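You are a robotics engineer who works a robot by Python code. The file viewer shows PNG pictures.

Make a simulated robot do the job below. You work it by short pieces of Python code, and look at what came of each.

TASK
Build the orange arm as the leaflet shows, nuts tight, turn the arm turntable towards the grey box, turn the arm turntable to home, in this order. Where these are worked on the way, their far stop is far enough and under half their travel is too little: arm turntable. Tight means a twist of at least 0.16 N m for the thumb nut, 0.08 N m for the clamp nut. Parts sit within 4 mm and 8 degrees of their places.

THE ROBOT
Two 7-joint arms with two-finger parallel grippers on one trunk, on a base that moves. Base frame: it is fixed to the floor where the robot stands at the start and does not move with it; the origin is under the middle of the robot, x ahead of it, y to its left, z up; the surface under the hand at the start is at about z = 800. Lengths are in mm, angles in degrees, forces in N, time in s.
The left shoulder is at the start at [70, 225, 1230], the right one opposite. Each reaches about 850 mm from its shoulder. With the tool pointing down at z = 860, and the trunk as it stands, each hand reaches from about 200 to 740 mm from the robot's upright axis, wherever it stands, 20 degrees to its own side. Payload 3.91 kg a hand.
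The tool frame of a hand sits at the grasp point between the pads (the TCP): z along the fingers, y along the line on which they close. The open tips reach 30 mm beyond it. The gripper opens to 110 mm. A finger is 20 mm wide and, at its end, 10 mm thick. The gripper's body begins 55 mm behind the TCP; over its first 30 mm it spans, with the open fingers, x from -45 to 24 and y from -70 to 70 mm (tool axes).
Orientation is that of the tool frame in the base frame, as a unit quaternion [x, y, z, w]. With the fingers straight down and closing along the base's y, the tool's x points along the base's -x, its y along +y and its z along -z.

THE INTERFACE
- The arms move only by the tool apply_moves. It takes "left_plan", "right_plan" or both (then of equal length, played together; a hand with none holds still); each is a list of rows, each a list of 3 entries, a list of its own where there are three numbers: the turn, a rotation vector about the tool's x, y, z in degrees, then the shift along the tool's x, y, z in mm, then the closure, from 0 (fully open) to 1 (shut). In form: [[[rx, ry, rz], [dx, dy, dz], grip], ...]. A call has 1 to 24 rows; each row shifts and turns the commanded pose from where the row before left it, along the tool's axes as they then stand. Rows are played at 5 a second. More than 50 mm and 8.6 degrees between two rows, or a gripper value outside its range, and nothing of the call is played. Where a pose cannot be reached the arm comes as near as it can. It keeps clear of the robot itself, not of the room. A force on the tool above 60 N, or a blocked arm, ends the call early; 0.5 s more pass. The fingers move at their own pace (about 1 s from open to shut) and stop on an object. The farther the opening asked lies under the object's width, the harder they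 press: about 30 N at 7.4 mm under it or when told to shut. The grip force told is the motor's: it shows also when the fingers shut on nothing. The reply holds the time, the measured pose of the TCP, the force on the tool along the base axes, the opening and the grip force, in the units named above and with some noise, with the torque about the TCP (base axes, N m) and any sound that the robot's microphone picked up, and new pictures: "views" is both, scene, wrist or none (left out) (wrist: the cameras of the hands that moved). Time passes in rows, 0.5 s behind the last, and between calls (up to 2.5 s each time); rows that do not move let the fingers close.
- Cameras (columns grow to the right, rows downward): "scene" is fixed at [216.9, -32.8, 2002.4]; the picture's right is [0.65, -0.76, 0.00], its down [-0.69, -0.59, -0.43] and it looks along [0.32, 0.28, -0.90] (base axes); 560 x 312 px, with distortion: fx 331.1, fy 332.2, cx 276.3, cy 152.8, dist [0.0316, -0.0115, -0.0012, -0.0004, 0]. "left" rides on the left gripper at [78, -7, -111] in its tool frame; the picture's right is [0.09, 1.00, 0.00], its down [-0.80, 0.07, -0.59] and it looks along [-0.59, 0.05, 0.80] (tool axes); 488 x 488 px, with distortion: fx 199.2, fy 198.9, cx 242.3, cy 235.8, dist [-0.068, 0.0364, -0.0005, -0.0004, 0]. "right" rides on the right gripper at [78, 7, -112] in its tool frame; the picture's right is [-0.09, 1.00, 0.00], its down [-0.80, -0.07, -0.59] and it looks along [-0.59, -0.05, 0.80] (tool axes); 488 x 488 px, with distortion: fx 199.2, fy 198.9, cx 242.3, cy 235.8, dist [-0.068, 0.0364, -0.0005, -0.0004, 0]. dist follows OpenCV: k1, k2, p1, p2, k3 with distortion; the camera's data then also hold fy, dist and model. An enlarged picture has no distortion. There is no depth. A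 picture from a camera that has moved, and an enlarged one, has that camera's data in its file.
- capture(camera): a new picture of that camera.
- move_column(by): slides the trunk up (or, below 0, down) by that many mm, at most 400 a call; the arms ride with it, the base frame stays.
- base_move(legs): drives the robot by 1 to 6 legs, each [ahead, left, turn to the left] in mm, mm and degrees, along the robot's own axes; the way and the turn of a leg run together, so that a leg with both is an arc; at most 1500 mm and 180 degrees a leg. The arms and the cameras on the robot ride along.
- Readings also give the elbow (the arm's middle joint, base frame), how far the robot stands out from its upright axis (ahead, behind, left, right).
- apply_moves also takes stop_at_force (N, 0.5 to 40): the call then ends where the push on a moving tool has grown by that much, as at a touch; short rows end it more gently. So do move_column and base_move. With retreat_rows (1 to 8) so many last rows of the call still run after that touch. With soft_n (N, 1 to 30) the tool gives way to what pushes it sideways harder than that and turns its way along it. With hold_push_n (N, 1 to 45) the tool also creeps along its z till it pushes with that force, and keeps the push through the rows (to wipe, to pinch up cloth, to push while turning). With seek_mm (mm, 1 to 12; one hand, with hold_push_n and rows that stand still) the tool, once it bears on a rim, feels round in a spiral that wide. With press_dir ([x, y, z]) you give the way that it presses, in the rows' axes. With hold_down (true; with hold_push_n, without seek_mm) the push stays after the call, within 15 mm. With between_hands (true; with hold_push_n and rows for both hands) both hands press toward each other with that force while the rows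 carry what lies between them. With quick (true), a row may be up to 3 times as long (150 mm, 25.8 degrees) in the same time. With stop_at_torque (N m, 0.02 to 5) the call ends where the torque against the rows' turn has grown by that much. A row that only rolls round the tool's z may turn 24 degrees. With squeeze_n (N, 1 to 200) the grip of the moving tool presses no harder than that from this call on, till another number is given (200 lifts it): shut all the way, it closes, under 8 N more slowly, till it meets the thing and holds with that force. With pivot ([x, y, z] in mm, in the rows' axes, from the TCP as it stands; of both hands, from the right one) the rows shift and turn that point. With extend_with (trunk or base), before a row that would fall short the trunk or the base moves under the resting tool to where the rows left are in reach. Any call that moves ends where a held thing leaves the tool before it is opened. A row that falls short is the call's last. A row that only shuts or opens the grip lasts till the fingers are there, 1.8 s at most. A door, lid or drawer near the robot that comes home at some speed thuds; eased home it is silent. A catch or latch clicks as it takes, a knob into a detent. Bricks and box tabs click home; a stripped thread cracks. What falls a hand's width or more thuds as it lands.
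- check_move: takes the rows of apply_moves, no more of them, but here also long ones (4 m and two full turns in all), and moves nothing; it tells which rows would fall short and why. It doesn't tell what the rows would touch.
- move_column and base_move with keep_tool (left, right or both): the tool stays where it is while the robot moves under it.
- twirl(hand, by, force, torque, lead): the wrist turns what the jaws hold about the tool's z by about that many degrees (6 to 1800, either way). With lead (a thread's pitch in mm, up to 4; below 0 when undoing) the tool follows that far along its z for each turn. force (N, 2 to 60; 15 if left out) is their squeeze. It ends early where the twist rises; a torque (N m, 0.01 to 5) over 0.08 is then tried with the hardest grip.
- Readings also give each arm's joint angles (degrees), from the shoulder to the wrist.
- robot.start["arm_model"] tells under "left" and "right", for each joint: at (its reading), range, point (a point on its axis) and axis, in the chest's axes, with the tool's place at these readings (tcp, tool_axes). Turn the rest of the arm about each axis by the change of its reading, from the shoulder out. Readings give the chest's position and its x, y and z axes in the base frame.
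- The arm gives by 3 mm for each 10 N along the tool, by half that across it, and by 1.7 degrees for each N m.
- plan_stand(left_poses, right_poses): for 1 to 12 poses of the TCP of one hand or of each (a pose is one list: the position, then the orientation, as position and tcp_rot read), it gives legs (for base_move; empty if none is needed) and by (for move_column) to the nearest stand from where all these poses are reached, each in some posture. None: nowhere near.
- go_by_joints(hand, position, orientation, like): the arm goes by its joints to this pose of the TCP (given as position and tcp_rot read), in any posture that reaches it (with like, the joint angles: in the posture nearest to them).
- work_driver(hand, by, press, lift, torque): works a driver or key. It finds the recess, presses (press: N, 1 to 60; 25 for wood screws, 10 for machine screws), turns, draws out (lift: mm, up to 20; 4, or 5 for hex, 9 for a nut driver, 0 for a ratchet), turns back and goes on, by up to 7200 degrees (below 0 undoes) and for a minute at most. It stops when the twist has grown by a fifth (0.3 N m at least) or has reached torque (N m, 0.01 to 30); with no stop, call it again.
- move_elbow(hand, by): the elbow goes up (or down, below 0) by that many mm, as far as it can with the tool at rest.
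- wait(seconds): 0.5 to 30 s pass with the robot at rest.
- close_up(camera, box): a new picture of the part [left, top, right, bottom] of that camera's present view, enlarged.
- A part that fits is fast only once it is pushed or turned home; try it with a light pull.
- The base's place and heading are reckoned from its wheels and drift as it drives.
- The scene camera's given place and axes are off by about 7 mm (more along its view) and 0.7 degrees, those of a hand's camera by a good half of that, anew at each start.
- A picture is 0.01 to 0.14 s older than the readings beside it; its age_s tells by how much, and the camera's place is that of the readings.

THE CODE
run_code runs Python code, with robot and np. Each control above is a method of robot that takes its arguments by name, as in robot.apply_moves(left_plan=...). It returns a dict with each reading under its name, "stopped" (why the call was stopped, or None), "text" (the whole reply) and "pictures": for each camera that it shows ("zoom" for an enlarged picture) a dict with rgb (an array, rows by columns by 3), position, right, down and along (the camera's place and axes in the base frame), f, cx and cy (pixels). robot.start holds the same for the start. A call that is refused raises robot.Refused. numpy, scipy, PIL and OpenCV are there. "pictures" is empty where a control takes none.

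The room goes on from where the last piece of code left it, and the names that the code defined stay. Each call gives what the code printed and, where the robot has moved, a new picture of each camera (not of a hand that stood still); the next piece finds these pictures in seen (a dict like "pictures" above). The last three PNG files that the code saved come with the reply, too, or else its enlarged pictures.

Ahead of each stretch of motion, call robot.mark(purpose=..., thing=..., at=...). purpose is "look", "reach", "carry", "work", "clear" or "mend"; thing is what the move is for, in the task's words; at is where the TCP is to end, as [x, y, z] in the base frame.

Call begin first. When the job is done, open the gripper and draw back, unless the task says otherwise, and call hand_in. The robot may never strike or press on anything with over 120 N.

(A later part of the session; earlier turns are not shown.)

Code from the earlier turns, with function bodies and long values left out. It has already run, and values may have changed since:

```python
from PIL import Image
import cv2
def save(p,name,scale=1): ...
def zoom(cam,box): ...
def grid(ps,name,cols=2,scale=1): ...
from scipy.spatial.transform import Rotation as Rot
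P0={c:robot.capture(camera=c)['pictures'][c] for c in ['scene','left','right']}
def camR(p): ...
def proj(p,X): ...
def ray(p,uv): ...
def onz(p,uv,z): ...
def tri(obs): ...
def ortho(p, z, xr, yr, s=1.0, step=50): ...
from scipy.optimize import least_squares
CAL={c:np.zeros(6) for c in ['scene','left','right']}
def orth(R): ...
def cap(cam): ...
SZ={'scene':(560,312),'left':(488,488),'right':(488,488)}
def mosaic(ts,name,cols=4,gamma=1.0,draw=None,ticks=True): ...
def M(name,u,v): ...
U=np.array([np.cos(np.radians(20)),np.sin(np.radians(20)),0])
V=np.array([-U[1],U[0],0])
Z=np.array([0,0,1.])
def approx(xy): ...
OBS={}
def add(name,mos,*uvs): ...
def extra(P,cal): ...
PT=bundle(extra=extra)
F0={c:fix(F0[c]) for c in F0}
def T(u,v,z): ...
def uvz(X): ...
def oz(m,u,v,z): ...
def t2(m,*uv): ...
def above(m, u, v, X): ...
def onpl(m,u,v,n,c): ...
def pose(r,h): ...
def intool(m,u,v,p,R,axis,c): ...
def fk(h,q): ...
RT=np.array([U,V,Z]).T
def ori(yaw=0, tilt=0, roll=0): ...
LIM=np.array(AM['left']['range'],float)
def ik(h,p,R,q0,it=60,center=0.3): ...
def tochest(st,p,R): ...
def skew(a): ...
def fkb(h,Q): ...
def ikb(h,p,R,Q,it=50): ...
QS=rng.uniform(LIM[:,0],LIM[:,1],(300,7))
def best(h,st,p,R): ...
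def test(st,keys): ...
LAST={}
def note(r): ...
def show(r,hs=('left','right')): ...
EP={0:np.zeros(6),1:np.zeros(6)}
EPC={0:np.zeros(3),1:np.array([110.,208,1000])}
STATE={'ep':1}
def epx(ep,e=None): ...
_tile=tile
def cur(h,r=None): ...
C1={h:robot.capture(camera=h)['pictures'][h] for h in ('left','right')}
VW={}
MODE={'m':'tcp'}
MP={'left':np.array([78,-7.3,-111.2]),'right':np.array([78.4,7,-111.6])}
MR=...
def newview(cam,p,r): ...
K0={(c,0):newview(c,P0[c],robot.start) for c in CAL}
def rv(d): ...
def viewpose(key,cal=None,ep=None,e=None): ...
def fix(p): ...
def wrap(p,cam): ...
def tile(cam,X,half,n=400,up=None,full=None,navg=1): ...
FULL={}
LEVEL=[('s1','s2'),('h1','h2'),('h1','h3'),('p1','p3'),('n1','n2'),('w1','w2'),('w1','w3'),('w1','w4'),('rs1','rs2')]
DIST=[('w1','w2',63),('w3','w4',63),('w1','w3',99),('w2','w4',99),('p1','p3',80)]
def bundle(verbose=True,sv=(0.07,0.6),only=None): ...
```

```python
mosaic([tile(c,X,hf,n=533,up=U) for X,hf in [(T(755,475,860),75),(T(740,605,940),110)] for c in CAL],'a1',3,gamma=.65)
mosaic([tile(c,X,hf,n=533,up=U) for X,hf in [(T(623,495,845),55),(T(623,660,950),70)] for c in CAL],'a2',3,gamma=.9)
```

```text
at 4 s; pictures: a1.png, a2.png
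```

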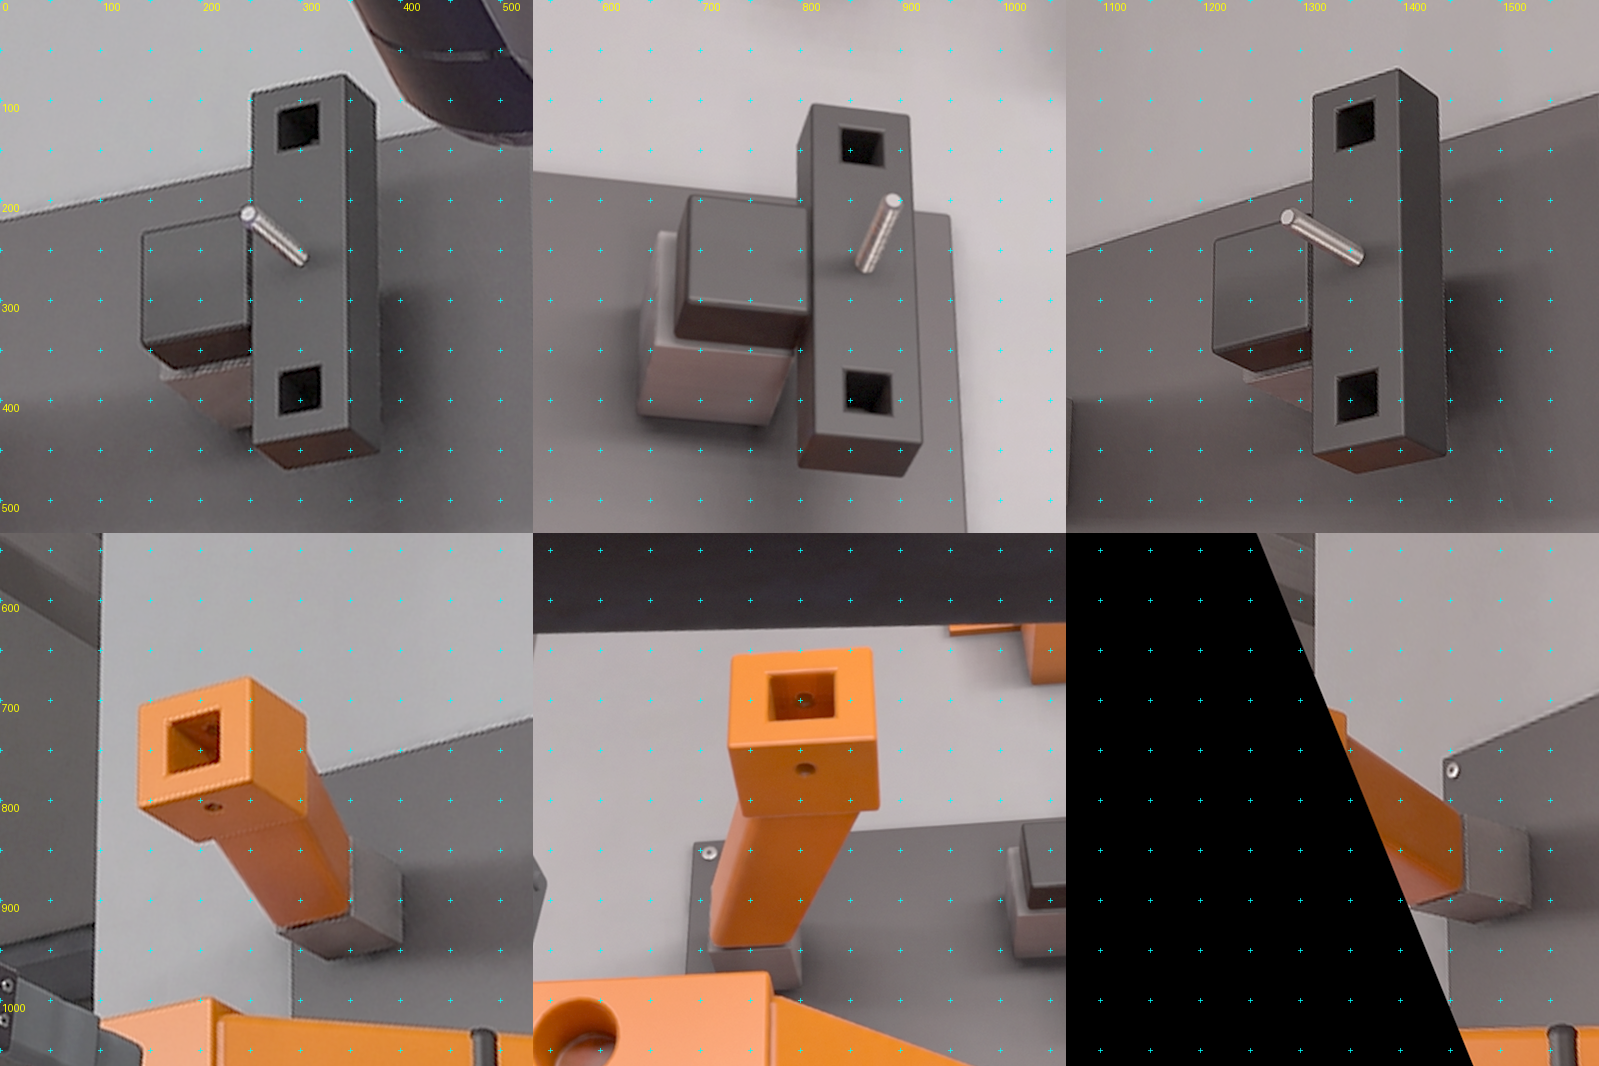

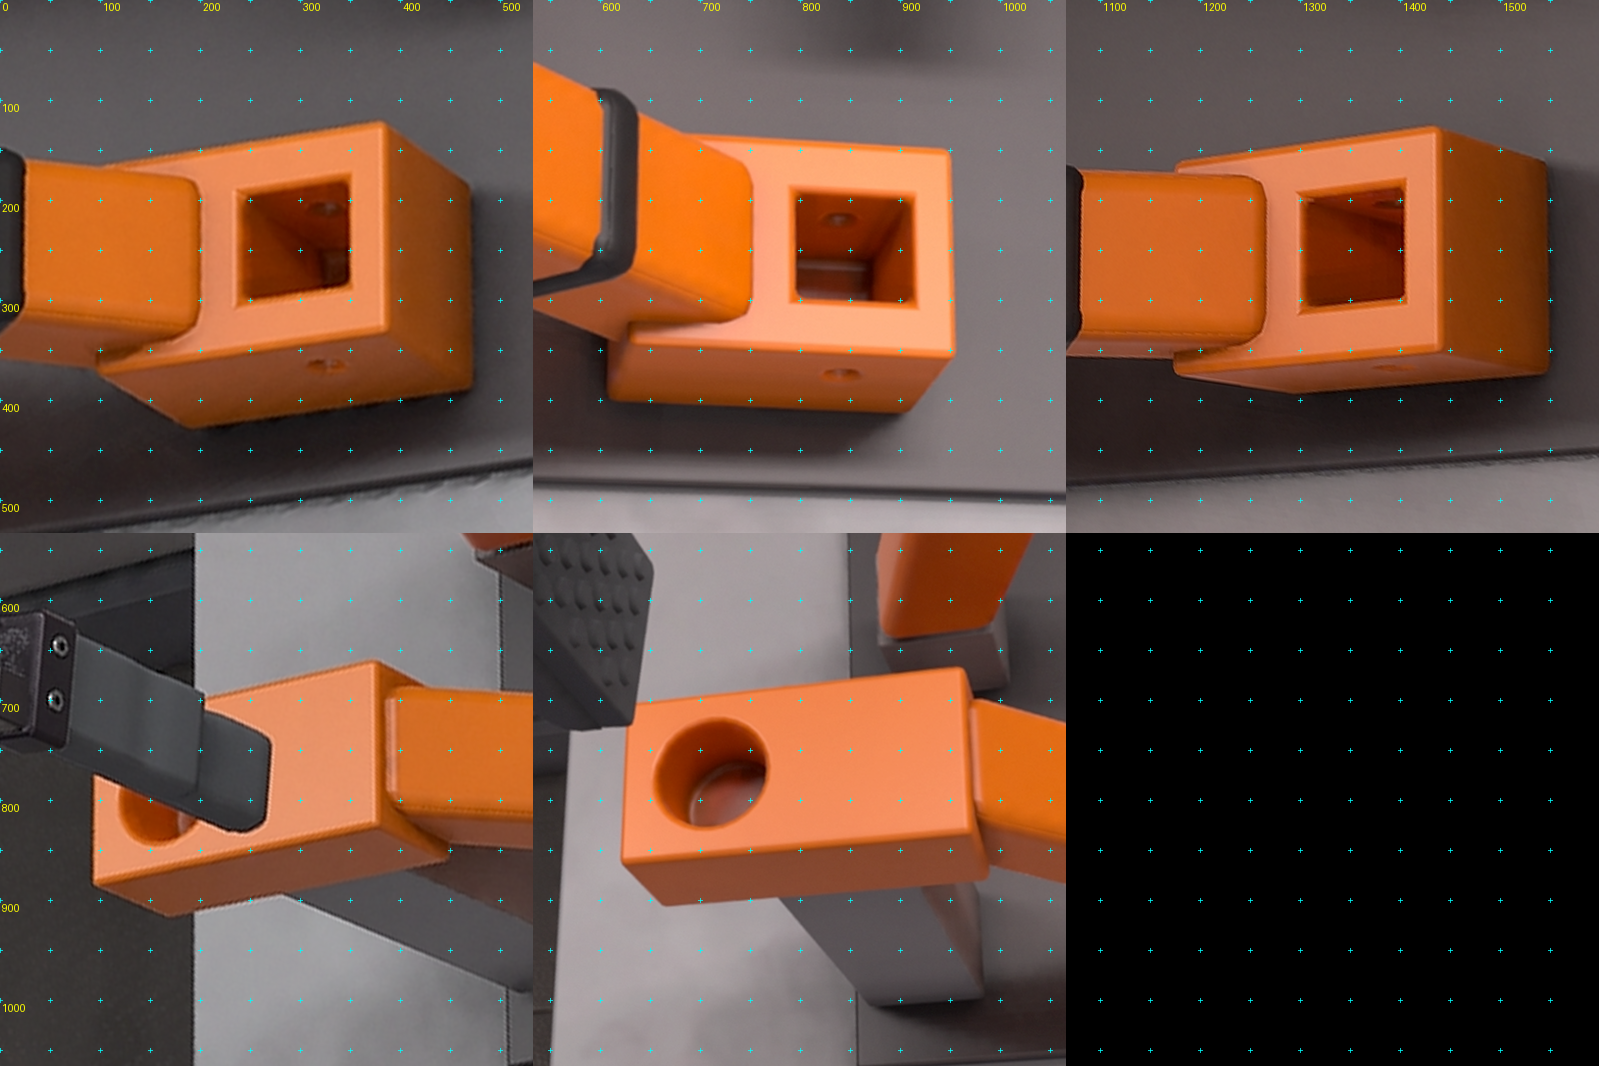

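```python
def tp(name,m,*uv):
    X,e=tri([M(m,*q) for q in uv]); print('%-22s'%name,uvz(X),e); return X
add('s3','a1',(247,214),(893,201),(1287,217))
tp('stud3 top','a1',(247,214),(893,201),(1287,217))
tp('stud3 base','a1',(301,259),(864,266),(1356,258))
tp('bar far +v','a1',(251,93),(812,103),(1313,96)); tp('bar far -v','a1',(346,74),(910,114),(1399,69))
tp('bar near +v','a1',(252,444),(812,434),(1313,454)); tp('bar near -v','a1',(348,428),(922,442),(1404,436))
tp('bar near -v bottom','a1',(381,452),(903,477),(1447,456)); tp('bar near +v bottom','a1',(286,469),(797,466),(1358,473))
tp('hole far','a1',(298,126),(862,146),(1355,125)); tp('hole near','a1',(300,390),(868,393),(1357,396))
tp('hn1','a1',(278,370),(844,368),(1336,374)); tp('hn3','a1',(322,409),(893,417),(1379,415))
tp('neck far','a1',(141,233),(688,195),(1214,239)); tp('neck near','a1',(141,343),(686,298),(1212,352)); tp('neck near bot','a1',(169,368),(674,336),(1253,373))
tp('stand top near +v','a1',(160,374),(654,343),(1243,381)); tp('stand bot near +v','a1',(223,428),(638,415))
print('--UA')
for n,a_,b_ in [('top far+v',(138,706),(731,655)),('top far-v',(249,676),(873,647)),('top near-v',(250,780),(877,738)),('top near+v',(138,807),(728,745)),('sq1',(166,720),(767,674)),('sq2',(221,707),(837,670)),('sq3',(220,763),(836,717)),('sq4',(166,777),(767,721)),('hole',(213,807),(805,769)),('bot near-v',(307,816),(880,810)),('bot near+v',(200,843),(744,817)),('stand top near-v',(352,912),(795,945)),('stand top near+v',(277,931),(709,949)),('stand bot near-v',(403,945),(802,988))]: tp(n,'a1',a_,b_)
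tp('stand top near-v','a1',(352,912),(795,945),(1466,892)); tp('stand top far-v','a1',(350,837),(1464,813)); tp('screw','a1',(709,853),(1451,770))
print('--FA')
for n,a_,b_,c_ in [('sq1',(236,191),(789,185),(1298,193)),('sq2',(351,174),(917,192),(1408,178)),('sq3',(352,288),(918,308),(1408,303)),('sq4',(236,307),(790,303),(1299,313)),('top far-v',(385,121),(950,149),(1440,126)),('top near-v',(389,331),(956,355),(1443,351)),('bot near-v',(474,387),(906,413),(1549,374)),('bot near+v',(190,429),(607,400),(1297,393)),('hole',(326,365),(840,374),(1393,368))]: tp(n,'a2',a_,b_,c_)
for n,a_,b_ in [('far-v',(376,660),(964,667)),('near-v',(378,822),(972,828)),('near+v',(93,884),(621,863)),('bot near+v',(169,916),(665,906)),('bot near-v',(449,859),(989,878)),('stand bot near+v',(524,992),(873,1006))]: tp(n,'a2',a_,b_)
```

```text
stud3 top              [749.87 458.32 904.15] [0.25, 0.07, 0.19]
stud3 base             [749.7  458.79 871.28] [0.35, 0.21, 0.2]
bar far +v             [803.4  473.49 871.96] [0.24, 0.15, 0.34]
bar far -v             [803.39 444.15 871.54] [0.14, 0.48, 0.36]
bar near +v            [696.87 473.64 870.86] [0.26, 0.2, 0.11]
bar near -v            [696.47 444.24 871.47] [0.15, 0.31, 0.16]
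bar near -v bottom     [696.54 444.36 850.43] [0.16, 0.14, 0.28]
bar near +v bottom     [697.05 473.66 850.  ] [0.15, 0.42, 0.4]
hole far               [790.01 458.86 871.93] [0.1, 0.19, 0.29]
hole near              [709.93 458.6  871.76] [0.08, 0.08, 0.01]
hn1                    [717.01 465.11 872.06] [0.12, 0.37, 0.31]
hn3                    [703.39 451.93 871.52] [0.17, 0.05, 0.13]
neck far               [767.32 508.57 871.61] [0.21, 0.17, 0.21]
neck near              [733.09 508.07 872.1 ] [0.12, 0.37, 0.49]
neck near bot          [732.58 508.81 852.7 ] [0.67, 0.18, 0.72]
stand top near +v      [732.03 513.81 849.91] [0.93, 0.41, 0.54]
stand bot near +v      [729.97 513.59 810.76] [0.47, 0.47]
--UA
top far+v              [ 761.72  623.44 1005.49] [0.08, 0.08]
top far-v              [ 761.09  569.77 1004.79] [0.44, 0.44]
top near-v             [ 716.84  569.87 1004.37] [0.04, 0.04]
top near+v             [ 717.51  622.81 1005.53] [0.17, 0.17]
sq1                    [ 752.16  609.89 1004.38] [0.56, 0.56]
sq2                    [ 751.38  583.55 1004.18] [0.39, 0.39]
sq3                    [ 727.6   584.09 1004.55] [0.18, 0.18]
sq4                    [ 726.93  608.9  1006.08] [0.1, 0.1]
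hole                   [716.74 597.08 989.95] [0.14, 0.14]
bot near-v             [717.06 571.4  960.81] [0.2, 0.2]
bot near+v             [717.95 624.08 960.25] [0.23, 0.23]
stand top near-v       [719.77 616.84 854.61] [0.44, 0.44]
stand top near+v       [721.06 657.68 851.88] [0.15, 0.15]
stand bot near-v       [719.49 618.5  810.11] [0.15, 0.15]
stand top near-v       [719.56 616.9  853.84] [1.0, 0.14, 1.1]
stand top far-v        [758.98 622.11 847.5 ] [0.07, 0.07]
screw                  [803.86 669.29 809.56] [0.02, 0.02]
--FA
sq1                    [637.64 498.13 852.59] [0.11, 0.21, 0.11]
sq2                    [637.64 471.46 852.01] [0.53, 0.29, 0.33]
sq3                    [612.67 471.53 851.94] [0.21, 0.1, 0.26]
sq4                    [612.5  497.95 852.5 ] [0.15, 0.05, 0.13]
top far-v              [647.8  464.08 851.38] [0.24, 0.29, 0.35]
top near-v             [602.77 463.68 851.24] [0.19, 0.53, 0.4]
bot near-v             [602.61 465.8  807.57] [0.47, 0.22, 0.53]
bot near+v             [602.62 531.66 808.48] [0.26, 0.29, 0.51]
hole                   [602.23 485.23 837.17] [0.16, 0.23, 0.34]
far-v                  [646.47 612.3  967.92] [0.04, 0.04]
near-v                 [602.9  612.17 967.77] [0.05, 0.05]
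near+v                 [601.52 700.68 971.19] [0.15, 0.15]
bot near+v             [601.16 700.85 937.7 ] [0.07, 0.07]
bot near-v             [602.07 613.28 933.85] [0.12, 0.12]
stand bot near+v       [605.66 672.08 808.01] [0.03, 0.03]
at 4 s; pictures: none, as the robot has not moved
```

```python
pl,Rl=cur('left'); pr,Rr=cur('right')
def box(p,R,xr,yr,zr):
    c=np.array([[x,y,z] for x in xr for y in yr for z in zr],float)@R.T+p
    return [c[[i,j]] for i in range(8) for j in range(i+1,8) if bin(i^j).count('1')==1]
dr=box(pl,Rl,(-45,24),(-70,70),(-85,-55))+[pl+Rl@MP['left'],pl]+box(pr,Rr,(-45,24),(-70,70),(-85,-55))+[pr+Rr@MP['right'],pr]
mosaic([tile('scene',pl+Rl@[30,0,-100],140,n=800,up=Z,navg=2),tile('scene',pr+Rr@[30,0,-100],140,n=800,up=Z,navg=2)],'a1',2,gamma=.55,draw=dr)
```

```text
at 4 s; pictures: a1.png
```

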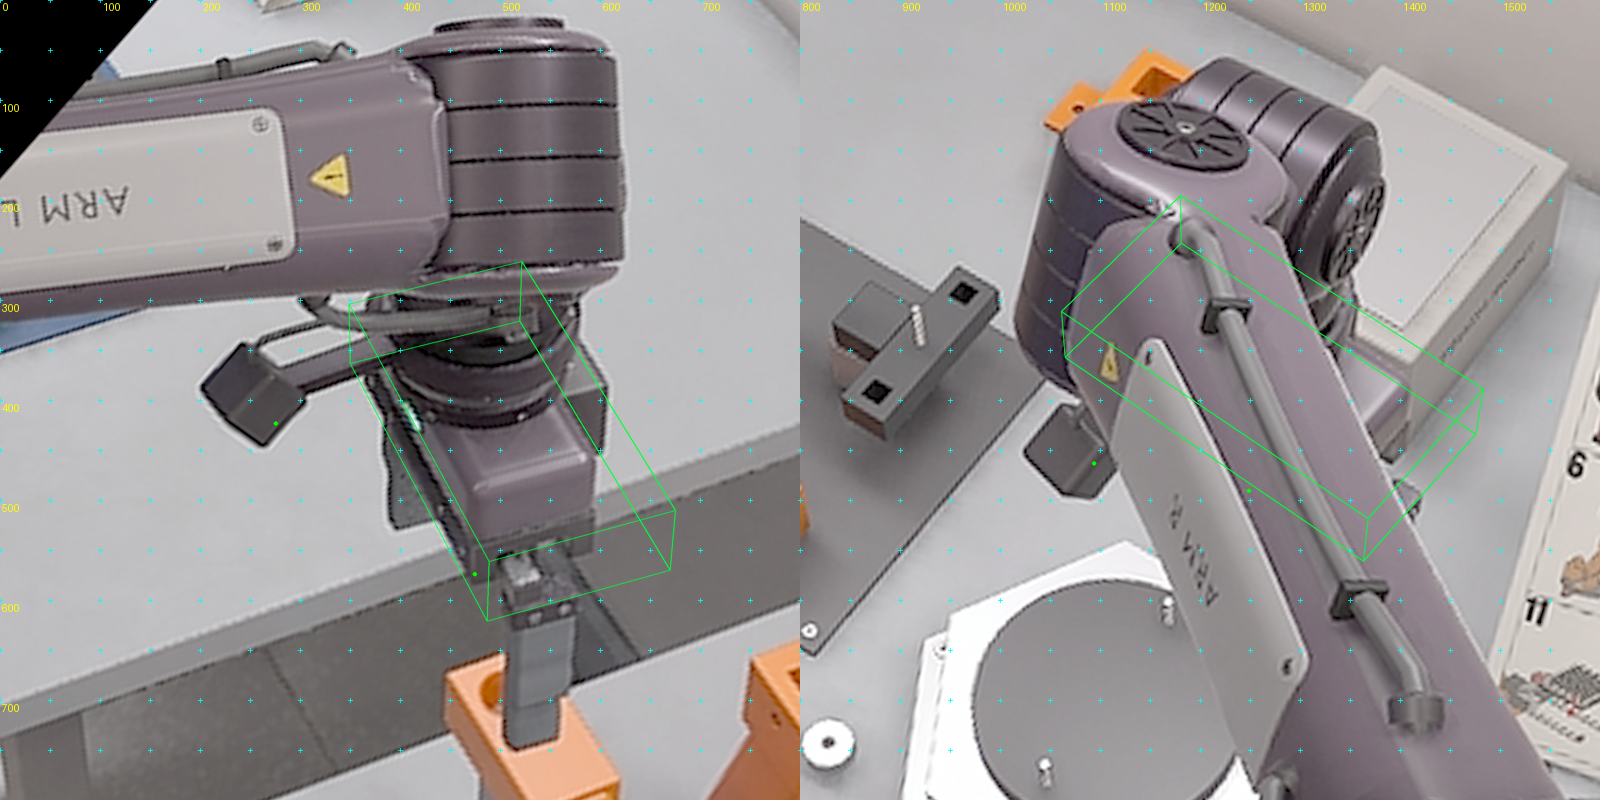

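```python
from scipy.spatial.transform import Slerp
GRIP={'left':0.,'right':0.}
def cl(w): return float(np.clip(1-w/110.,0,1))
def dense(start,wps):
    # wps: (p,R,width or None,blend mm); returns dense p, Rot, closure
    P=[start[0]]+[np.array(w[0],float) for w in wps]; Rs=[start[1]]+[w[1] for w in wps]
    g=[start[2]]
    for w in wps: g.append(g[-1] if len(w)<3 or w[2] is None else cl(w[2]))
    B=[0]+[(w[3] if len(w)>3 else 30) for w in wps]; n=len(P)-1
    sl=Slerp(np.arange(n+1),Rot.from_matrix(np.array(Rs)))
    L=[max(np.linalg.norm(P[i+1]-P[i]),1e-6) for i in range(n)]
    lin=lambda s:np.stack([np.interp(s,np.arange(n+1),np.array(P)[:,k]) for k in range(3)],-1)
    S=np.linspace(0,n,200*n+1); X=lin(S)
    for i in range(1,n):
        a=min(B[i]/L[i-1],.5 if i>1 else .9); b=min(B[i]/L[i],.5 if i<n-1 else .9)
        if B[i]<=0: continue
        m=(S>=i-a)&(S<=i+b); s=S[m]; t=np.where(s<i,(s-(i-a))/a/2,.5+(s-i)/b/2)[:,None]
        X[m]=(1-t)**2*lin(i-a)+2*t*(1-t)*P[i]+t**2*lin(i+b)
    return X,sl(S),np.interp(S,np.arange(n+1),g)
def nrows(D,v,w):
    X,R,g=D; c=np.r_[0,np.cumsum(np.maximum(np.linalg.norm(np.diff(X,axis=0),axis=1)/v,np.degrees((R[:-1].inv()*R[1:]).magnitude())/w)+1e-7)]
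    return c
def ease(N):
    wts=np.ones(N)
    if N>=6: wts[[0,-1]]=.4; wts[[1,-2]]=.8
    elif N>=3: wts[[0,-1]]=.55
    return np.r_[0,np.cumsum(wts)]/wts.sum(),wts.sum()
def needN(D,v,w):
    c=nrows(D,v,w)[-1]; N=1
    while ease(N)[1]<c: N+=1
    return N
def torows(D,v,w,N):
    X,R,g=D; c=nrows(D,v,w); idx=np.interp(ease(N)[0]*c[-1],c,np.arange(len(c)))
    Xs=np.stack([np.interp(idx,np.arange(len(c)),X[:,k]) for k in range(3)],1); Rs=Slerp(np.arange(len(c)),R)(np.clip(idx,0,len(c)-1)); gs=np.interp(idx,np.arange(len(c)),g)
    rows=[]
    for i in range(N):
        rows.append([[float(x) for x in np.degrees((Rs[i].inv()*Rs[i+1]).as_rotvec())],[float(x) for x in Rs[i].inv().apply(Xs[i+1]-Xs[i])],float(np.clip(gs[i+1],0,1))])
    return rows
def plan(left=None,right=None,v=46,w=8.2,hold=0,N=None):
    Ds={h:dense((*cur(h),GRIP[h]),x) for h,x in (('left',left),('right',right)) if x}
    N=N or max(needN(D,v,w) for D in Ds.values()); out={}
    for h,D in Ds.items():
        rows=torows(D,v,w,N); rows+= [[[0,0,0],[0,0,0],rows[-1][2]]]*hold; out[h+'_plan']=rows
    return out
def chk(pl):
    n=len(next(iter(pl.values())))
    r=robot.check_move(**{k:x[:24] for k,x in pl.items()}); print(n,'rows:',r['text'])
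    return r
def run(pl,quiet=False,**kw):
    n=len(next(iter(pl.values()))); parts=(n+23)//24; sz=(n+parts-1)//parts
    for i in range(0,n,sz):
        r=note(robot.apply_moves(**{k:x[i:i+sz] for k,x in pl.items()},**kw))
        for k,x in pl.items(): GRIP[k[:-5]]=x[i:i+sz][-1][2]
        if r['stopped']: break
    if not quiet: show(r,[k[:-5] for k in pl])
    return r
def mark(purpose,thing,at):
    Re,te=epx(STATE['ep']); robot.mark(purpose=purpose,thing=thing,at=[round(float(x),1) for x in Re.T@(np.array(at)-te)])
Rb=ori(0,33); Gb=T(947,459.5,854); pre=Gb-Rb[:,2]*75
pl_=plan(left=[(T(760,490,1110),ori(-2,20),80,120),(pre,Rb,70)]); r=chk(pl_); print(r.keys())
r=chk(plan(left=[(T(760,490,1110),ori(-2,20),80,120),(pre,Rb,70),(Gb,Rb,70)]))
```

```text
13 rows: left hand would fall short: row 12, 13 (row 12: joint 1, 2 at its end (1 is at the shoulder); short by 5.0 mm and 0.0 degrees; another posture of the arm reaches the last pose; with extend_with the robot looks for a place from which the rows are in reach)
dict_keys(['stopped', 'text', 'left hand would fall short', 'pictures'])
14 rows: left hand would fall short: row 12, 13, 14 (row 12: joint 1, 2 at its end (1 is at the shoulder); short by 43.0 mm and 1.0 degrees; another posture of the arm reaches the last pose; with extend_with the robot looks for a place from which the rows are in reach)
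at 4 s; pictures: scene
```

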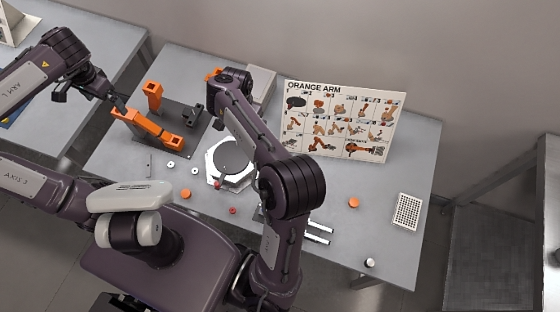

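```python
def chest(r=None):
    r=r or LAST['r']; Re,te=epx(STATE['ep']); return Re@np.array(r['chest position'])+te,Re@orth(np.array(r['chest axes'],float).T)
def sols(h,p,R,dz=0):
    cp,cR=chest(); Q,e,pts=ikb(h,cR.T@(p-cp-dz*Z),cR.T@R,QS,70); m=np.minimum(Q-LIM[:,0],LIM[:,1]-Q).min(1); ok=e<1
    return Q[ok],m[ok],pts[ok]@cR.T+cp+dz*Z
def jpath(h,q1,n=9):
    q0=np.array(LAST['r'][h+'_joint angles']); cp,cR=chest()
    t,R,pts,_=fkb(h,q0+np.linspace(0,1,n)[:,None]*(np.array(q1)-q0))
    for i in range(n): print('  tcp',uvz(cR@t[i]+cp).round(0),'z',uvz(cR@R[i][:,2]).round(2),'elbow',uvz(cR@pts[i,3]+cp).round(0))
for tgt,Rr_ in [(T(790,475,1110),ori(0,22)),(pre,Rb)]:
    Q,m,pts=sols('left',tgt,Rr_); s=(Q[:,1]<80)&(Q[:,2]<0); o=np.argsort(-m*s)[:3]; print(Q[o].round(0),m[o]); jpath('left',Q[o[0]])
```

```text
[[ 133.   53. -129.   88.  -69.   11.  127.]
 [ 128.   55. -122.   87.  -73.    9.  125.]
 [ 140.   49. -141.   89.  -62.   16.  131.]] [14.61 11.09  5.95]
  tcp [ 538.  560. 1205.] z [ 0. -0. -1.] elbow [ 241.  580. 1449.]
  tcp [ 538.  603. 1174.] z [ 0.13 -0.17 -0.98] elbow [ 211.  624. 1393.]
  tcp [ 553.  614. 1127.] z [ 0.21 -0.32 -0.92] elbow [ 208.  655. 1331.]
  tcp [ 586.  594. 1080.] z [ 0.24 -0.44 -0.87] elbow [ 233.  672. 1276.]
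  tcp [ 628.  552. 1047.] z [ 0.22 -0.5  -0.84] elbow [ 277.  676. 1240.]
  tcp [ 672.  503. 1032.] z [ 0.2  -0.5  -0.84] elbow [ 331.  668. 1231.]
  tcp [ 713.  466. 1036.] z [ 0.2  -0.41 -0.89] elbow [ 381.  650. 1249.]
  tcp [ 752.  454. 1059.] z [ 0.25 -0.24 -0.94] elbow [ 417.  624. 1292.]
  tcp [ 790.  475. 1110.] z [ 0.37  0.   -0.93] elbow [ 429.  593. 1350.]
[[  88.   45. -107.   62.  -44.   -7.  114.]
 [  89.   44. -107.   62.  -44.   -6.  114.]
 [  88.   45. -105.   62.  -44.   -7.  113.]] [40.29 39.99 39.83]
  tcp [ 538.  560. 1205.] z [ 0. -0. -1.] elbow [ 241.  580. 1449.]
  tcp [ 564.  611. 1169.] z [ 0.15 -0.15 -0.98] elbow [ 229.  625. 1396.]
  tcp [ 595.  641. 1114.] z [ 0.26 -0.25 -0.93] elbow [ 235.  656. 1336.]
  tcp [ 635.  645. 1047.] z [ 0.33 -0.32 -0.89] elbow [ 260.  673. 1279.]
  tcp [682. 623. 981.] z [ 0.35 -0.35 -0.87] elbow [ 301.  674. 1232.]
  tcp [733. 582. 928.] z [ 0.36 -0.34 -0.87] elbow [ 352.  661. 1200.]
  tcp [787. 534. 895.] z [ 0.38 -0.27 -0.88] elbow [ 407.  634. 1187.]
  tcp [844. 492. 889.] z [ 0.43 -0.16 -0.89] elbow [ 460.  597. 1193.]
  tcp [906. 460. 917.] z [ 0.54  0.   -0.84] elbow [ 503.  551. 1217.]
at 4 s; pictures: none, as the robot has not moved
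```

```python
def goj(h,p,R,like):
    Re,te=epx(STATE['ep'])
    r=note(robot.go_by_joints(hand=h,position=[float(x) for x in Re.T@(p-te)],orientation=[float(x) for x in Rot.from_matrix(Re.T@R).as_quat()],like=[float(x) for x in like])); show(r,[h]); return r
tgt=T(790,478,1130); Rr_=ori(0,28)
Q,m,pts=sols('left',tgt,Rr_); s=(Q[:,1]<80)&(Q[:,2]<0); o=np.argsort(-m*s)[0]; print(Q[o].round(0),m[o]); jpath('left',Q[o])
mark('reach','shoulder block',Gb)
goj('left',tgt,Rr_,Q[o])
pl_=plan(left=[(pre,Rb,70)]); r=chk(pl_); chk(plan(left=[(pre,Rb,70),(Gb,Rb,70)]))
if 'would fall short' not in r['text']: run(pl_)
```

```text
[ 136.   57. -129.   92.  -68.    7.  128.] 16.279126075364644
  tcp [ 538.  560. 1205.] z [ 0. -0. -1.] elbow [ 241.  580. 1449.]
  tcp [ 537.  604. 1176.] z [ 0.13 -0.16 -0.98] elbow [ 208.  622. 1394.]
  tcp [ 552.  616. 1131.] z [ 0.22 -0.29 -0.93] elbow [ 203.  653. 1333.]
  tcp [ 585.  598. 1088.] z [ 0.27 -0.4  -0.88] elbow [ 225.  671. 1278.]
  tcp [ 629.  558. 1058.] z [ 0.27 -0.46 -0.85] elbow [ 267.  676. 1242.]
  tcp [ 674.  511. 1046.] z [ 0.27 -0.46 -0.85] elbow [ 318.  671. 1232.]
  tcp [ 716.  474. 1053.] z [ 0.28 -0.38 -0.88] elbow [ 366.  656. 1249.]
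  tcp [ 755.  460. 1079.] z [ 0.35 -0.22 -0.91] elbow [ 400.  635. 1290.]
  tcp [ 790.  478. 1130.] z [ 0.47  0.   -0.88] elbow [ 411.  608. 1347.]
t 9.7 stopped: None
left uvz [ 789.52  477.01 1129.66] z [ 0.47  0.   -0.88] x [-0.88 -0.   -0.47] w 110.2 gf 0.1 F [-0.15  0.16 -0.1 ] M [-0.02 -0.    0.03] q [ 138   58 -130   94  -68    7  128]
7 rows: every row is in reach
9 rows: every row is in reach
t 11.6 stopped: None
left uvz [906.35 457.85 917.23] z [ 0.54 -0.01 -0.84] x [-0.84  0.   -0.54] w 70.0 gf 0.1 F [-0.64 -0.3   0.4 ] M [0.   0.01 0.02] q [  95   44 -120   65  -39   -3  121]
  | left joints allow a turn about the tool's z of: [310.0, -330.0]
at 12 s; pictures: scene, left
```

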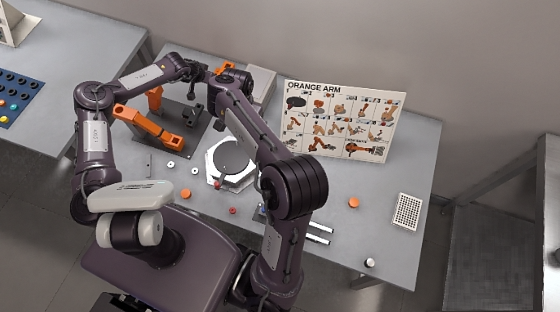

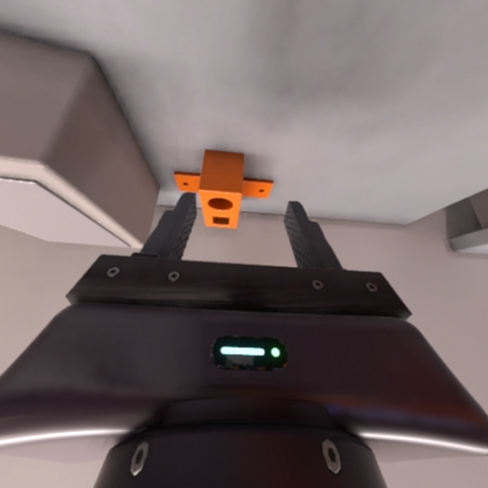

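```python
def wbox(ur,vr,zr): return box(np.zeros(3),RT,ur,vr,zr)
def circ(c,r,a=U,b=V,n=48): t=np.linspace(0,2*np.pi,n+1)[:,None]; return c+r*(np.cos(t)*a+np.sin(t)*b)
def fingers(h,w=None):
    p,R=cur(h); w=w or LAST['r'][h+'_width']
    return box(p,R,(-10,10),(w/2,w/2+10),(3,30))+box(p,R,(-10,10),(-w/2,-w/2-10),(3,30))
dr=wbox((911,1006),(437.5,481.5),(804,859))+[T(975,406,810),T(975,513.6,810)]+fingers('left')
mosaic([tile('left',T(950,459,835),100,n=1000,up=Z),tile('right',T(950,459,835),100,n=1000,up=Z)],'a1',2,draw=dr)
p,R=pose(LAST['r'],'left'); c=robot.capture(camera='left')['pictures']['left']; print(R.T@(c['position']-p), np.degrees(Rot.from_matrix(orth(camR(c))@R@MR['left'].T).as_rotvec()))
```

```text
[  79.71   -6.61 -111.18] [ 0.07 -0.02  0.19]
at 12 s; pictures: a1.png
```

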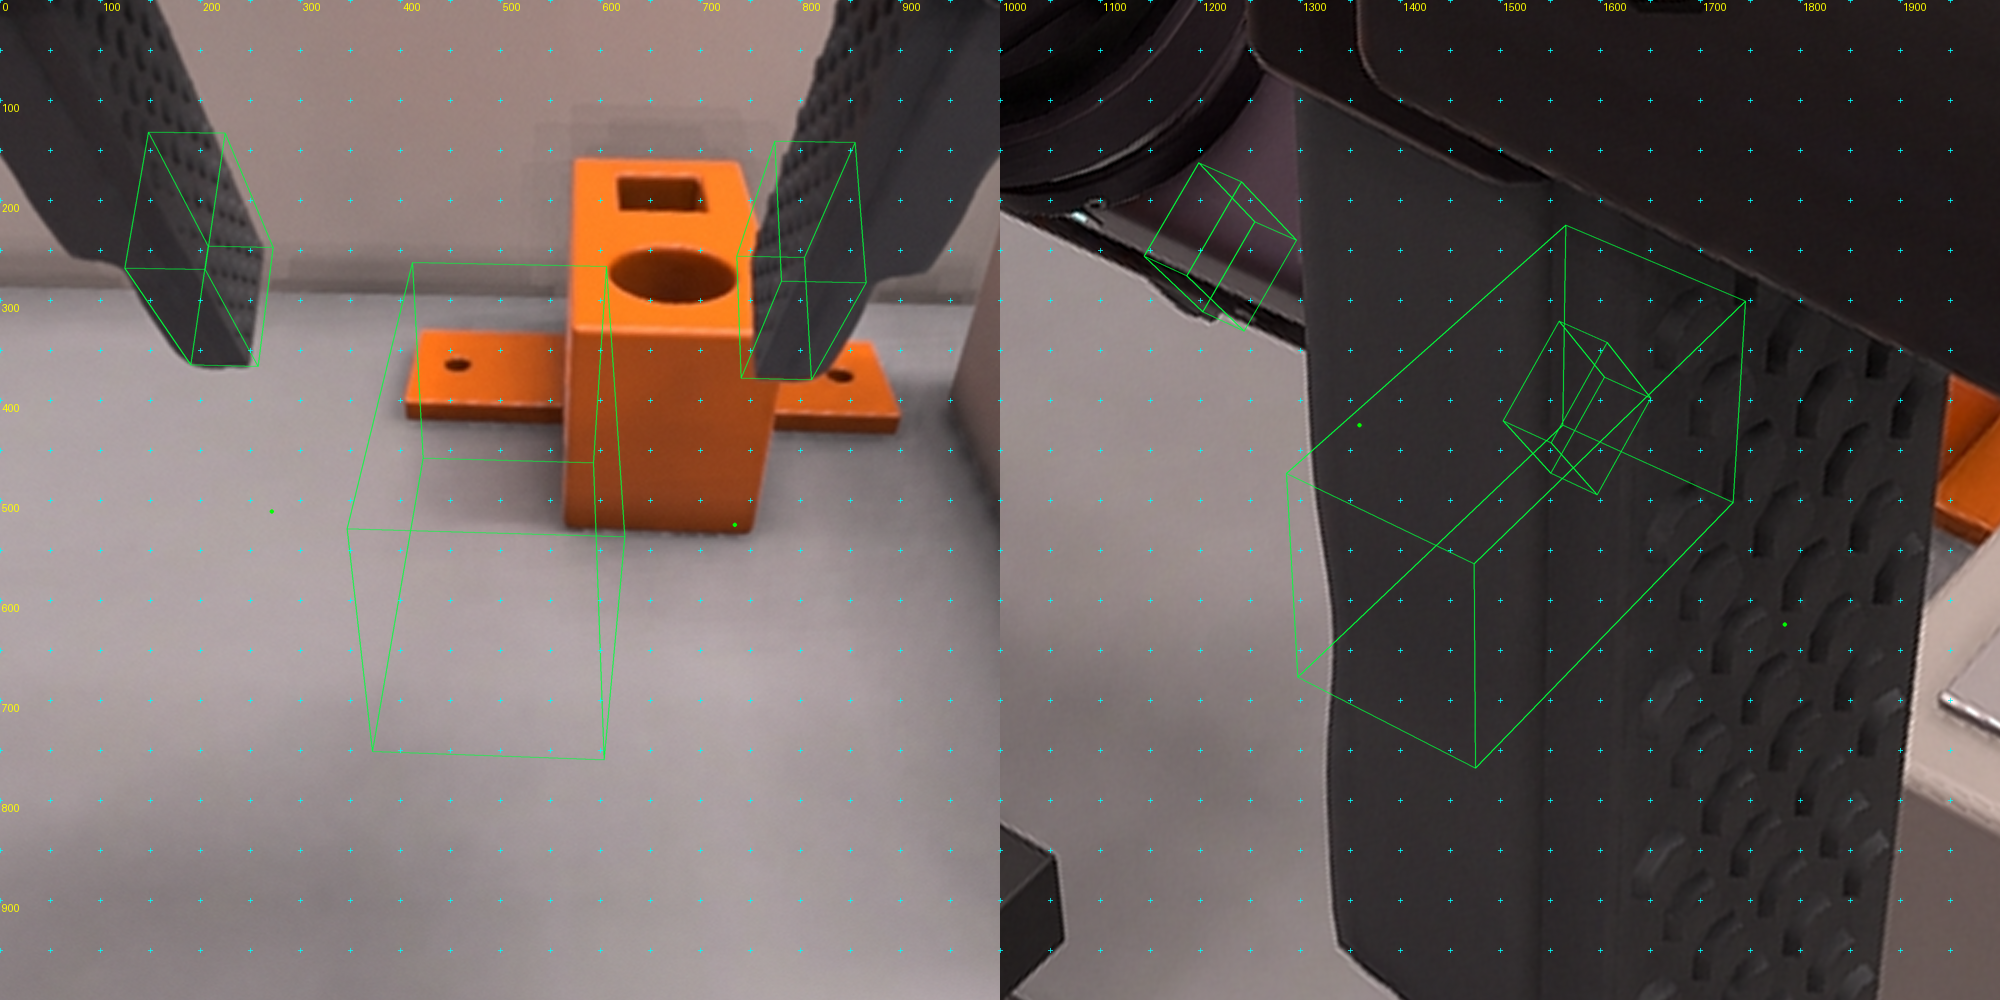

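```python
for q in [(564,528),(752,534)]: print(uvz(oz('a1',*q,804)))
for q in [(457,364),(839,376)]: print(uvz(oz('a1',*q,810)))
print('table back edge',uvz(oz('a1',300,295,804)), uvz(onz(F0['scene'],[200,52.5],804)))
dr=wbox((911,1006),(437.5,481.5),(804,859))+wbox((873,1042),(215,343),(804,897))+fingers('left')
L=cap('left'); mosaic([L],'a1',1,draw=dr,ticks=False); Image.open('a1.png').resize((1200,1200),Image.LANCZOS).save('a1.png')
mosaic([tile('scene',T(930,430,860),170,n=1000,up=U)],'a2',1,draw=dr)
```

```text
[979.13 444.97 804.  ]
[978.96 400.53 804.  ]
[1042.97  475.3   810.  ]
[1041.49  368.98  810.  ]
table back edge [1093.4   530.28  804.  ] [1094.01  612.86  804.  ]
at 12 s; pictures: a1.png, a2.png
```

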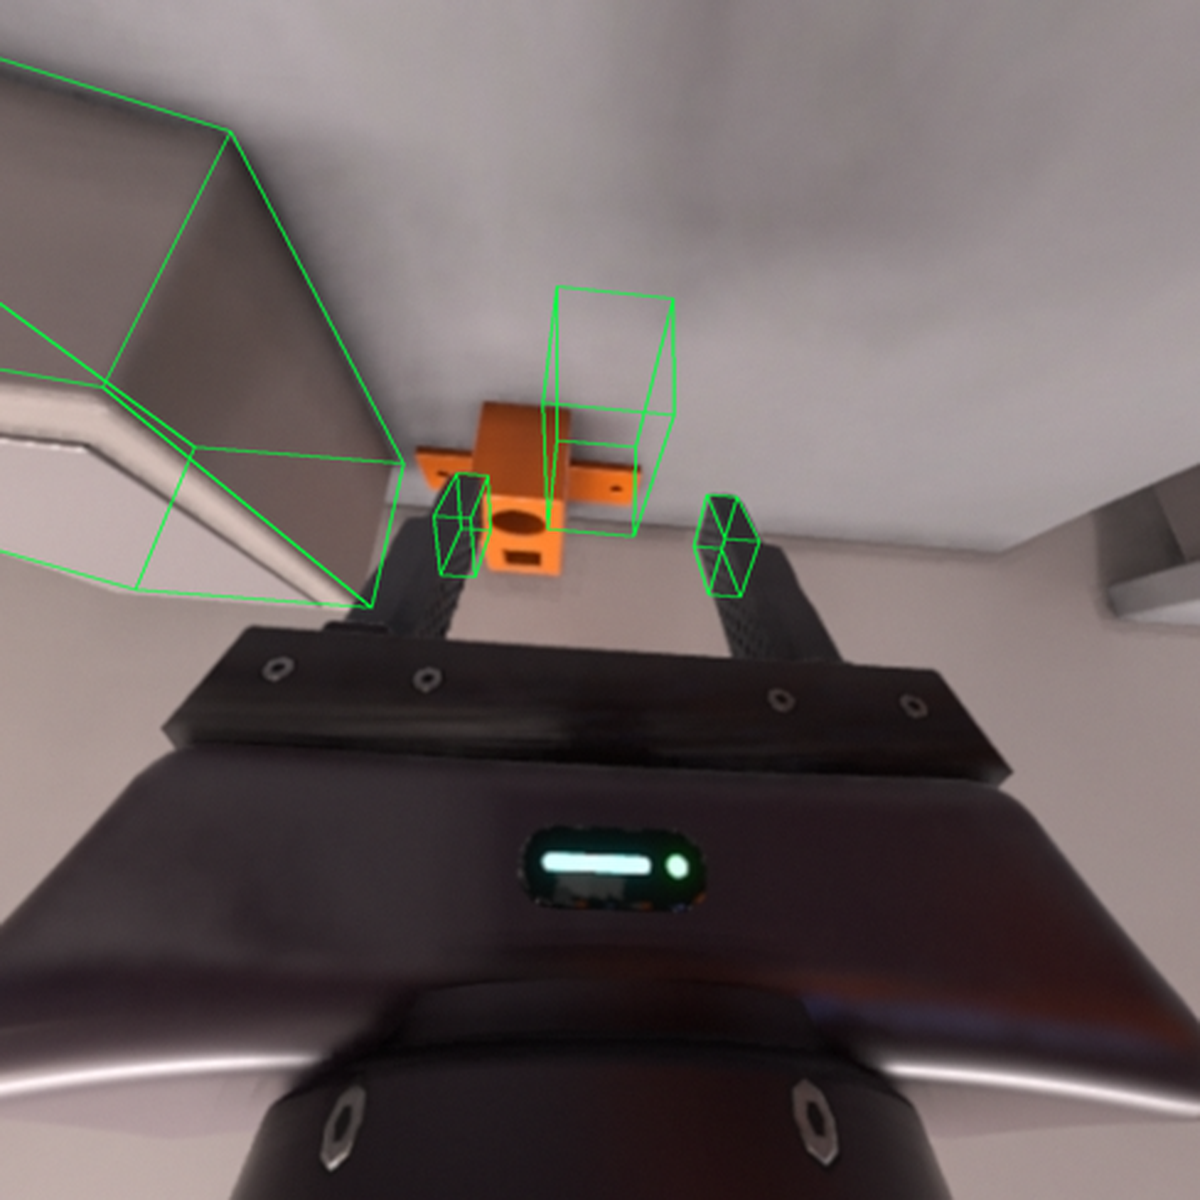

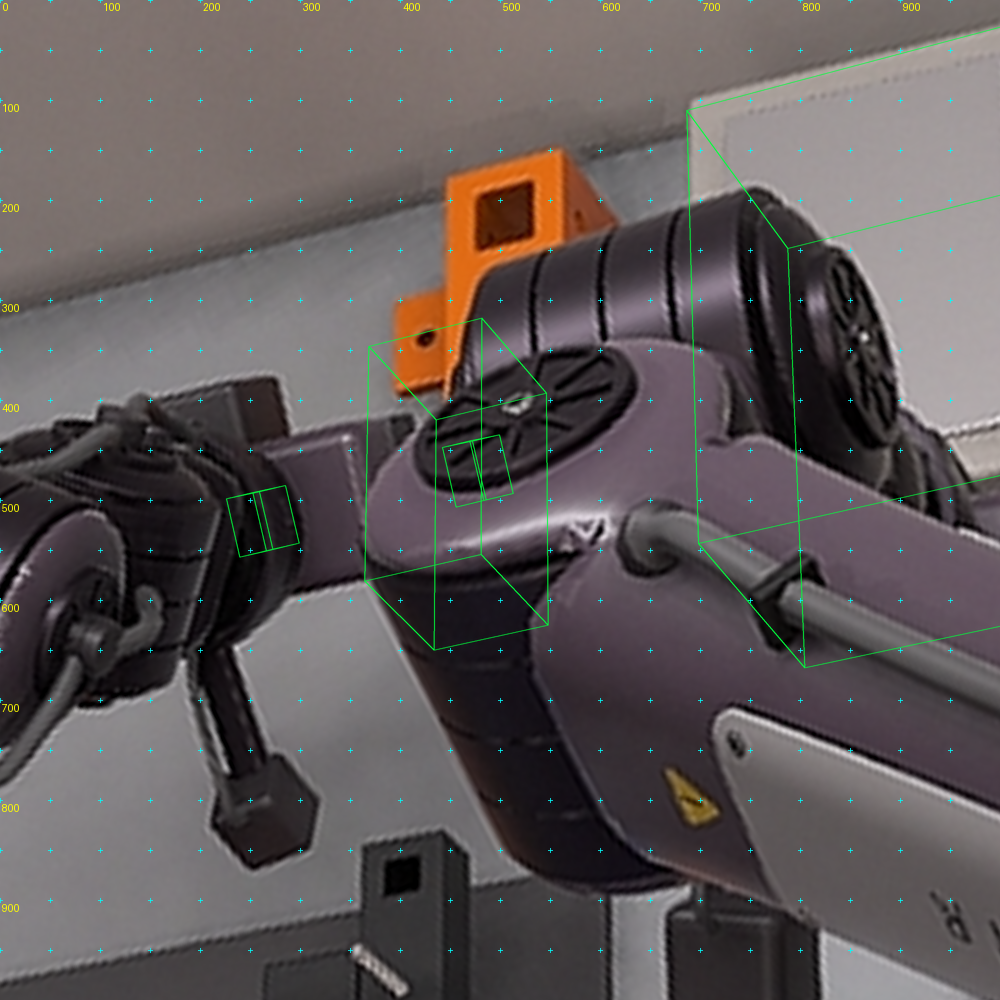

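```python
FULL.clear()
mosaic([tile('left',T(1020,423,835),70,n=800,up=Z),tile('scene',T(1040,435,850),70,n=800,up=U)],'a1',2)
for tilt in (38,42,46):
    Rb=ori(0,tilt); tip=T(1020,422.7,829); Gb=tip-30*Rb[:,2]
    print(tilt,uvz(Gb)); chk(plan(left=[(Gb-45*Rb[:,2],Rb,70),(Gb,Rb,70)]))
```

```text
38 [1001.53  422.7   852.64]
4 rows: left hand would fall short: row 4 (row 4: joint 3 at its end (1 is at the shoulder); short by 9.0 mm and 0.0 degrees; the last pose is in reach with the trunk moved by -50.0 mm; with extend_with the robot looks for a place from which the rows are in reach)
42 [999.93 422.7  851.29]
4 rows: every row is in reach
46 [998.42 422.7  849.84]
4 rows: every row is in reach
at 12 s; pictures: scene, a1.png
```

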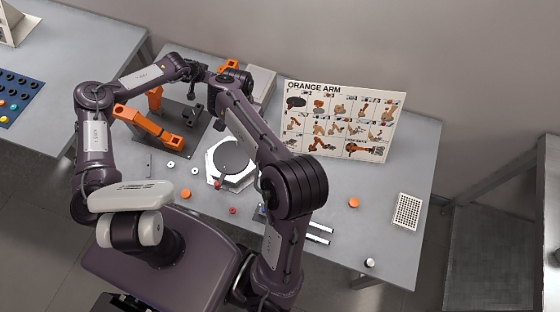

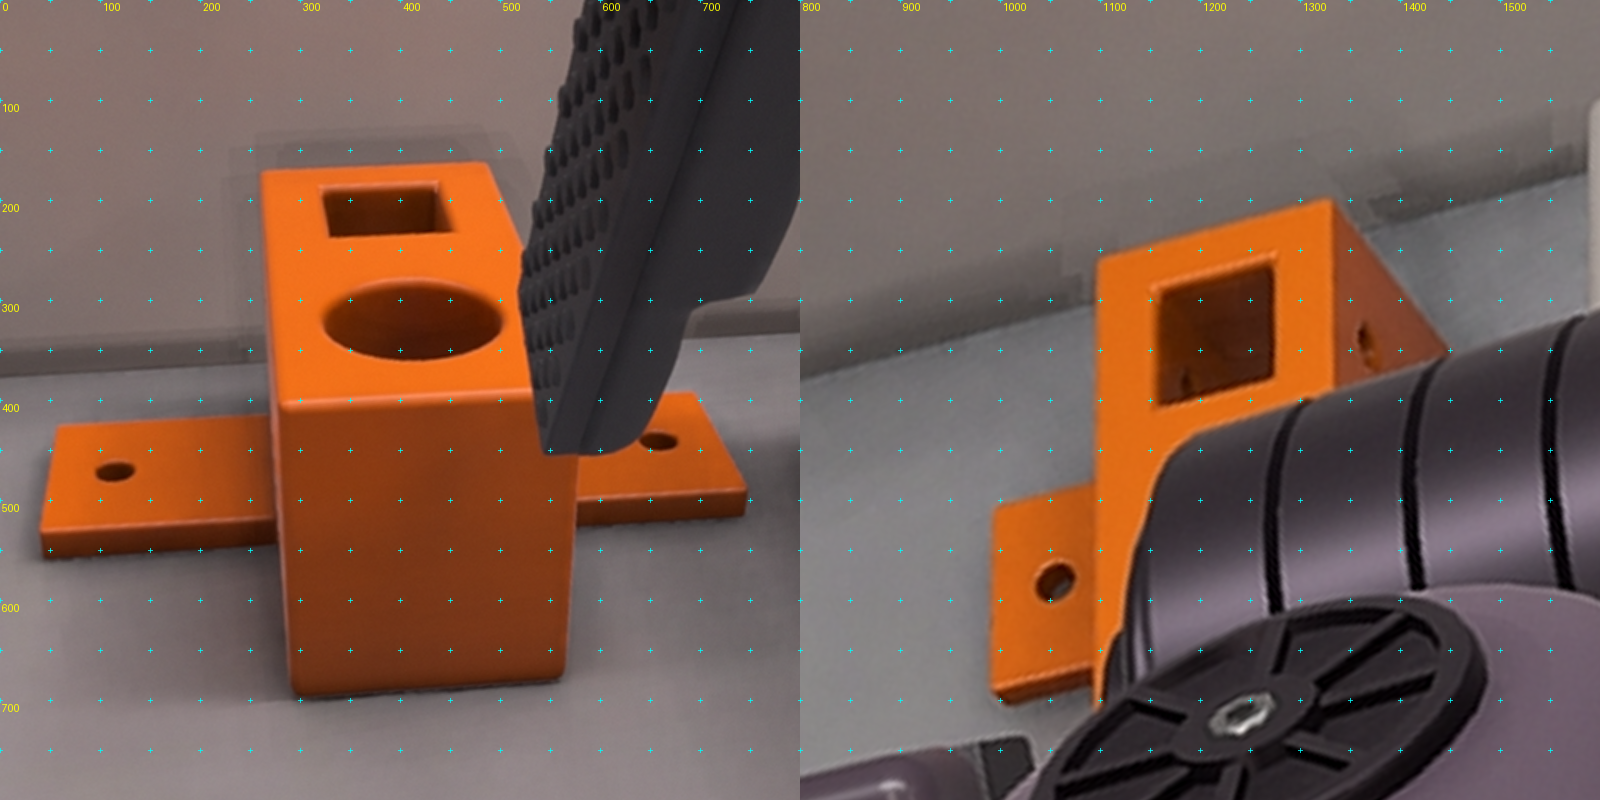

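```python
def fitpose(obs,p0,R0,free=(1,1,1,1,1,1),prior=None,dims=None,verbose=True):
    # obs: list of (model point or function of dims,(pic,uv)); rotation update about table axes
    free=np.array(free,bool); d0=np.array(dims if dims is not None else [],float); nf=free.sum()
    rs=[ray(*o) for _,o in obs]
    def get(x):
        y=np.zeros(6); y[free]=x[:nf]; return p0+RT@y[:3],rv(RT@y[3:])@R0,x[nf:],y
    def res(x):
        p,R,d,y=get(x); r=[]
        for (m,_),(o,dd) in zip(obs,rs):
            X=p+R@np.array(m(d) if callable(m) else m,float); r+=list(np.cross(X-o,dd))
        if prior is not None: r+=list(0.15*y/np.array(prior))
        r+=list(0.05*(d-d0))
        return np.array(r)
    s=least_squares(res,np.r_[np.zeros(nf),d0]); p,R,d,y=get(s.x)
    if verbose: print('pose',uvz(p),'ypr',Rot.from_matrix(RT.T@R).as_euler('ZYX',degrees=True),'dims',d,'res',np.linalg.norm(s.fun[:3*len(obs)].reshape(-1,3),axis=1))
    return p,R,d
A=lambda *q:M('a1',*q)
ob=[((0,54,5),A(115,471)),((0,-54,5),A(658,441)),((0,54,5),A(1055,582)),
(lambda d:(d[0],22,0),A(291,698)),(lambda d:(d[0],-22,0),A(565,682)),(lambda d:(d[0],22,d[2]),A(278,407)),(lambda d:(d[1],22,d[2]),A(261,171)),(lambda d:(d[1],-22,d[2]),A(487,162)),
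(lambda d:(d[1],22,d[2]),A(1098,258)),(lambda d:(d[1],-22,d[2]),A(1333,198)),(lambda d:(d[3],0,d[2]),A(412,320)),(lambda d:(d[4],0,d[2]),A(385,208)),(lambda d:(d[4],0,d[2]),A(1213,330)),
(lambda d:(-d[5],d[6],5),A(41,533)),(lambda d:(-d[5],-d[6],5),A(747,489)),(lambda d:(d[5],d[6],5),A(56,425)),(lambda d:(-d[5],d[6],0),A(43,558))]
pB,RB,dB=fitpose(ob,T(1042,422,804),RT,free=(1,1,1,0,0,1),dims=[-64,31,55,-37.5,8.8,19,66.5])
```

```text
pose [1033.91  423.89  810.38] ypr [0.06 0.   0.  ] dims [-63.03  30.5   52.43 -39.     9.05  19.41  62.97] res [3.42 1.56 1.6  0.53 0.83 0.46 2.   1.62 2.65 1.5  0.17 1.41 2.41 0.47 0.91 0.34 0.22]
at 12 s; pictures: none, as the robot has not moved
```

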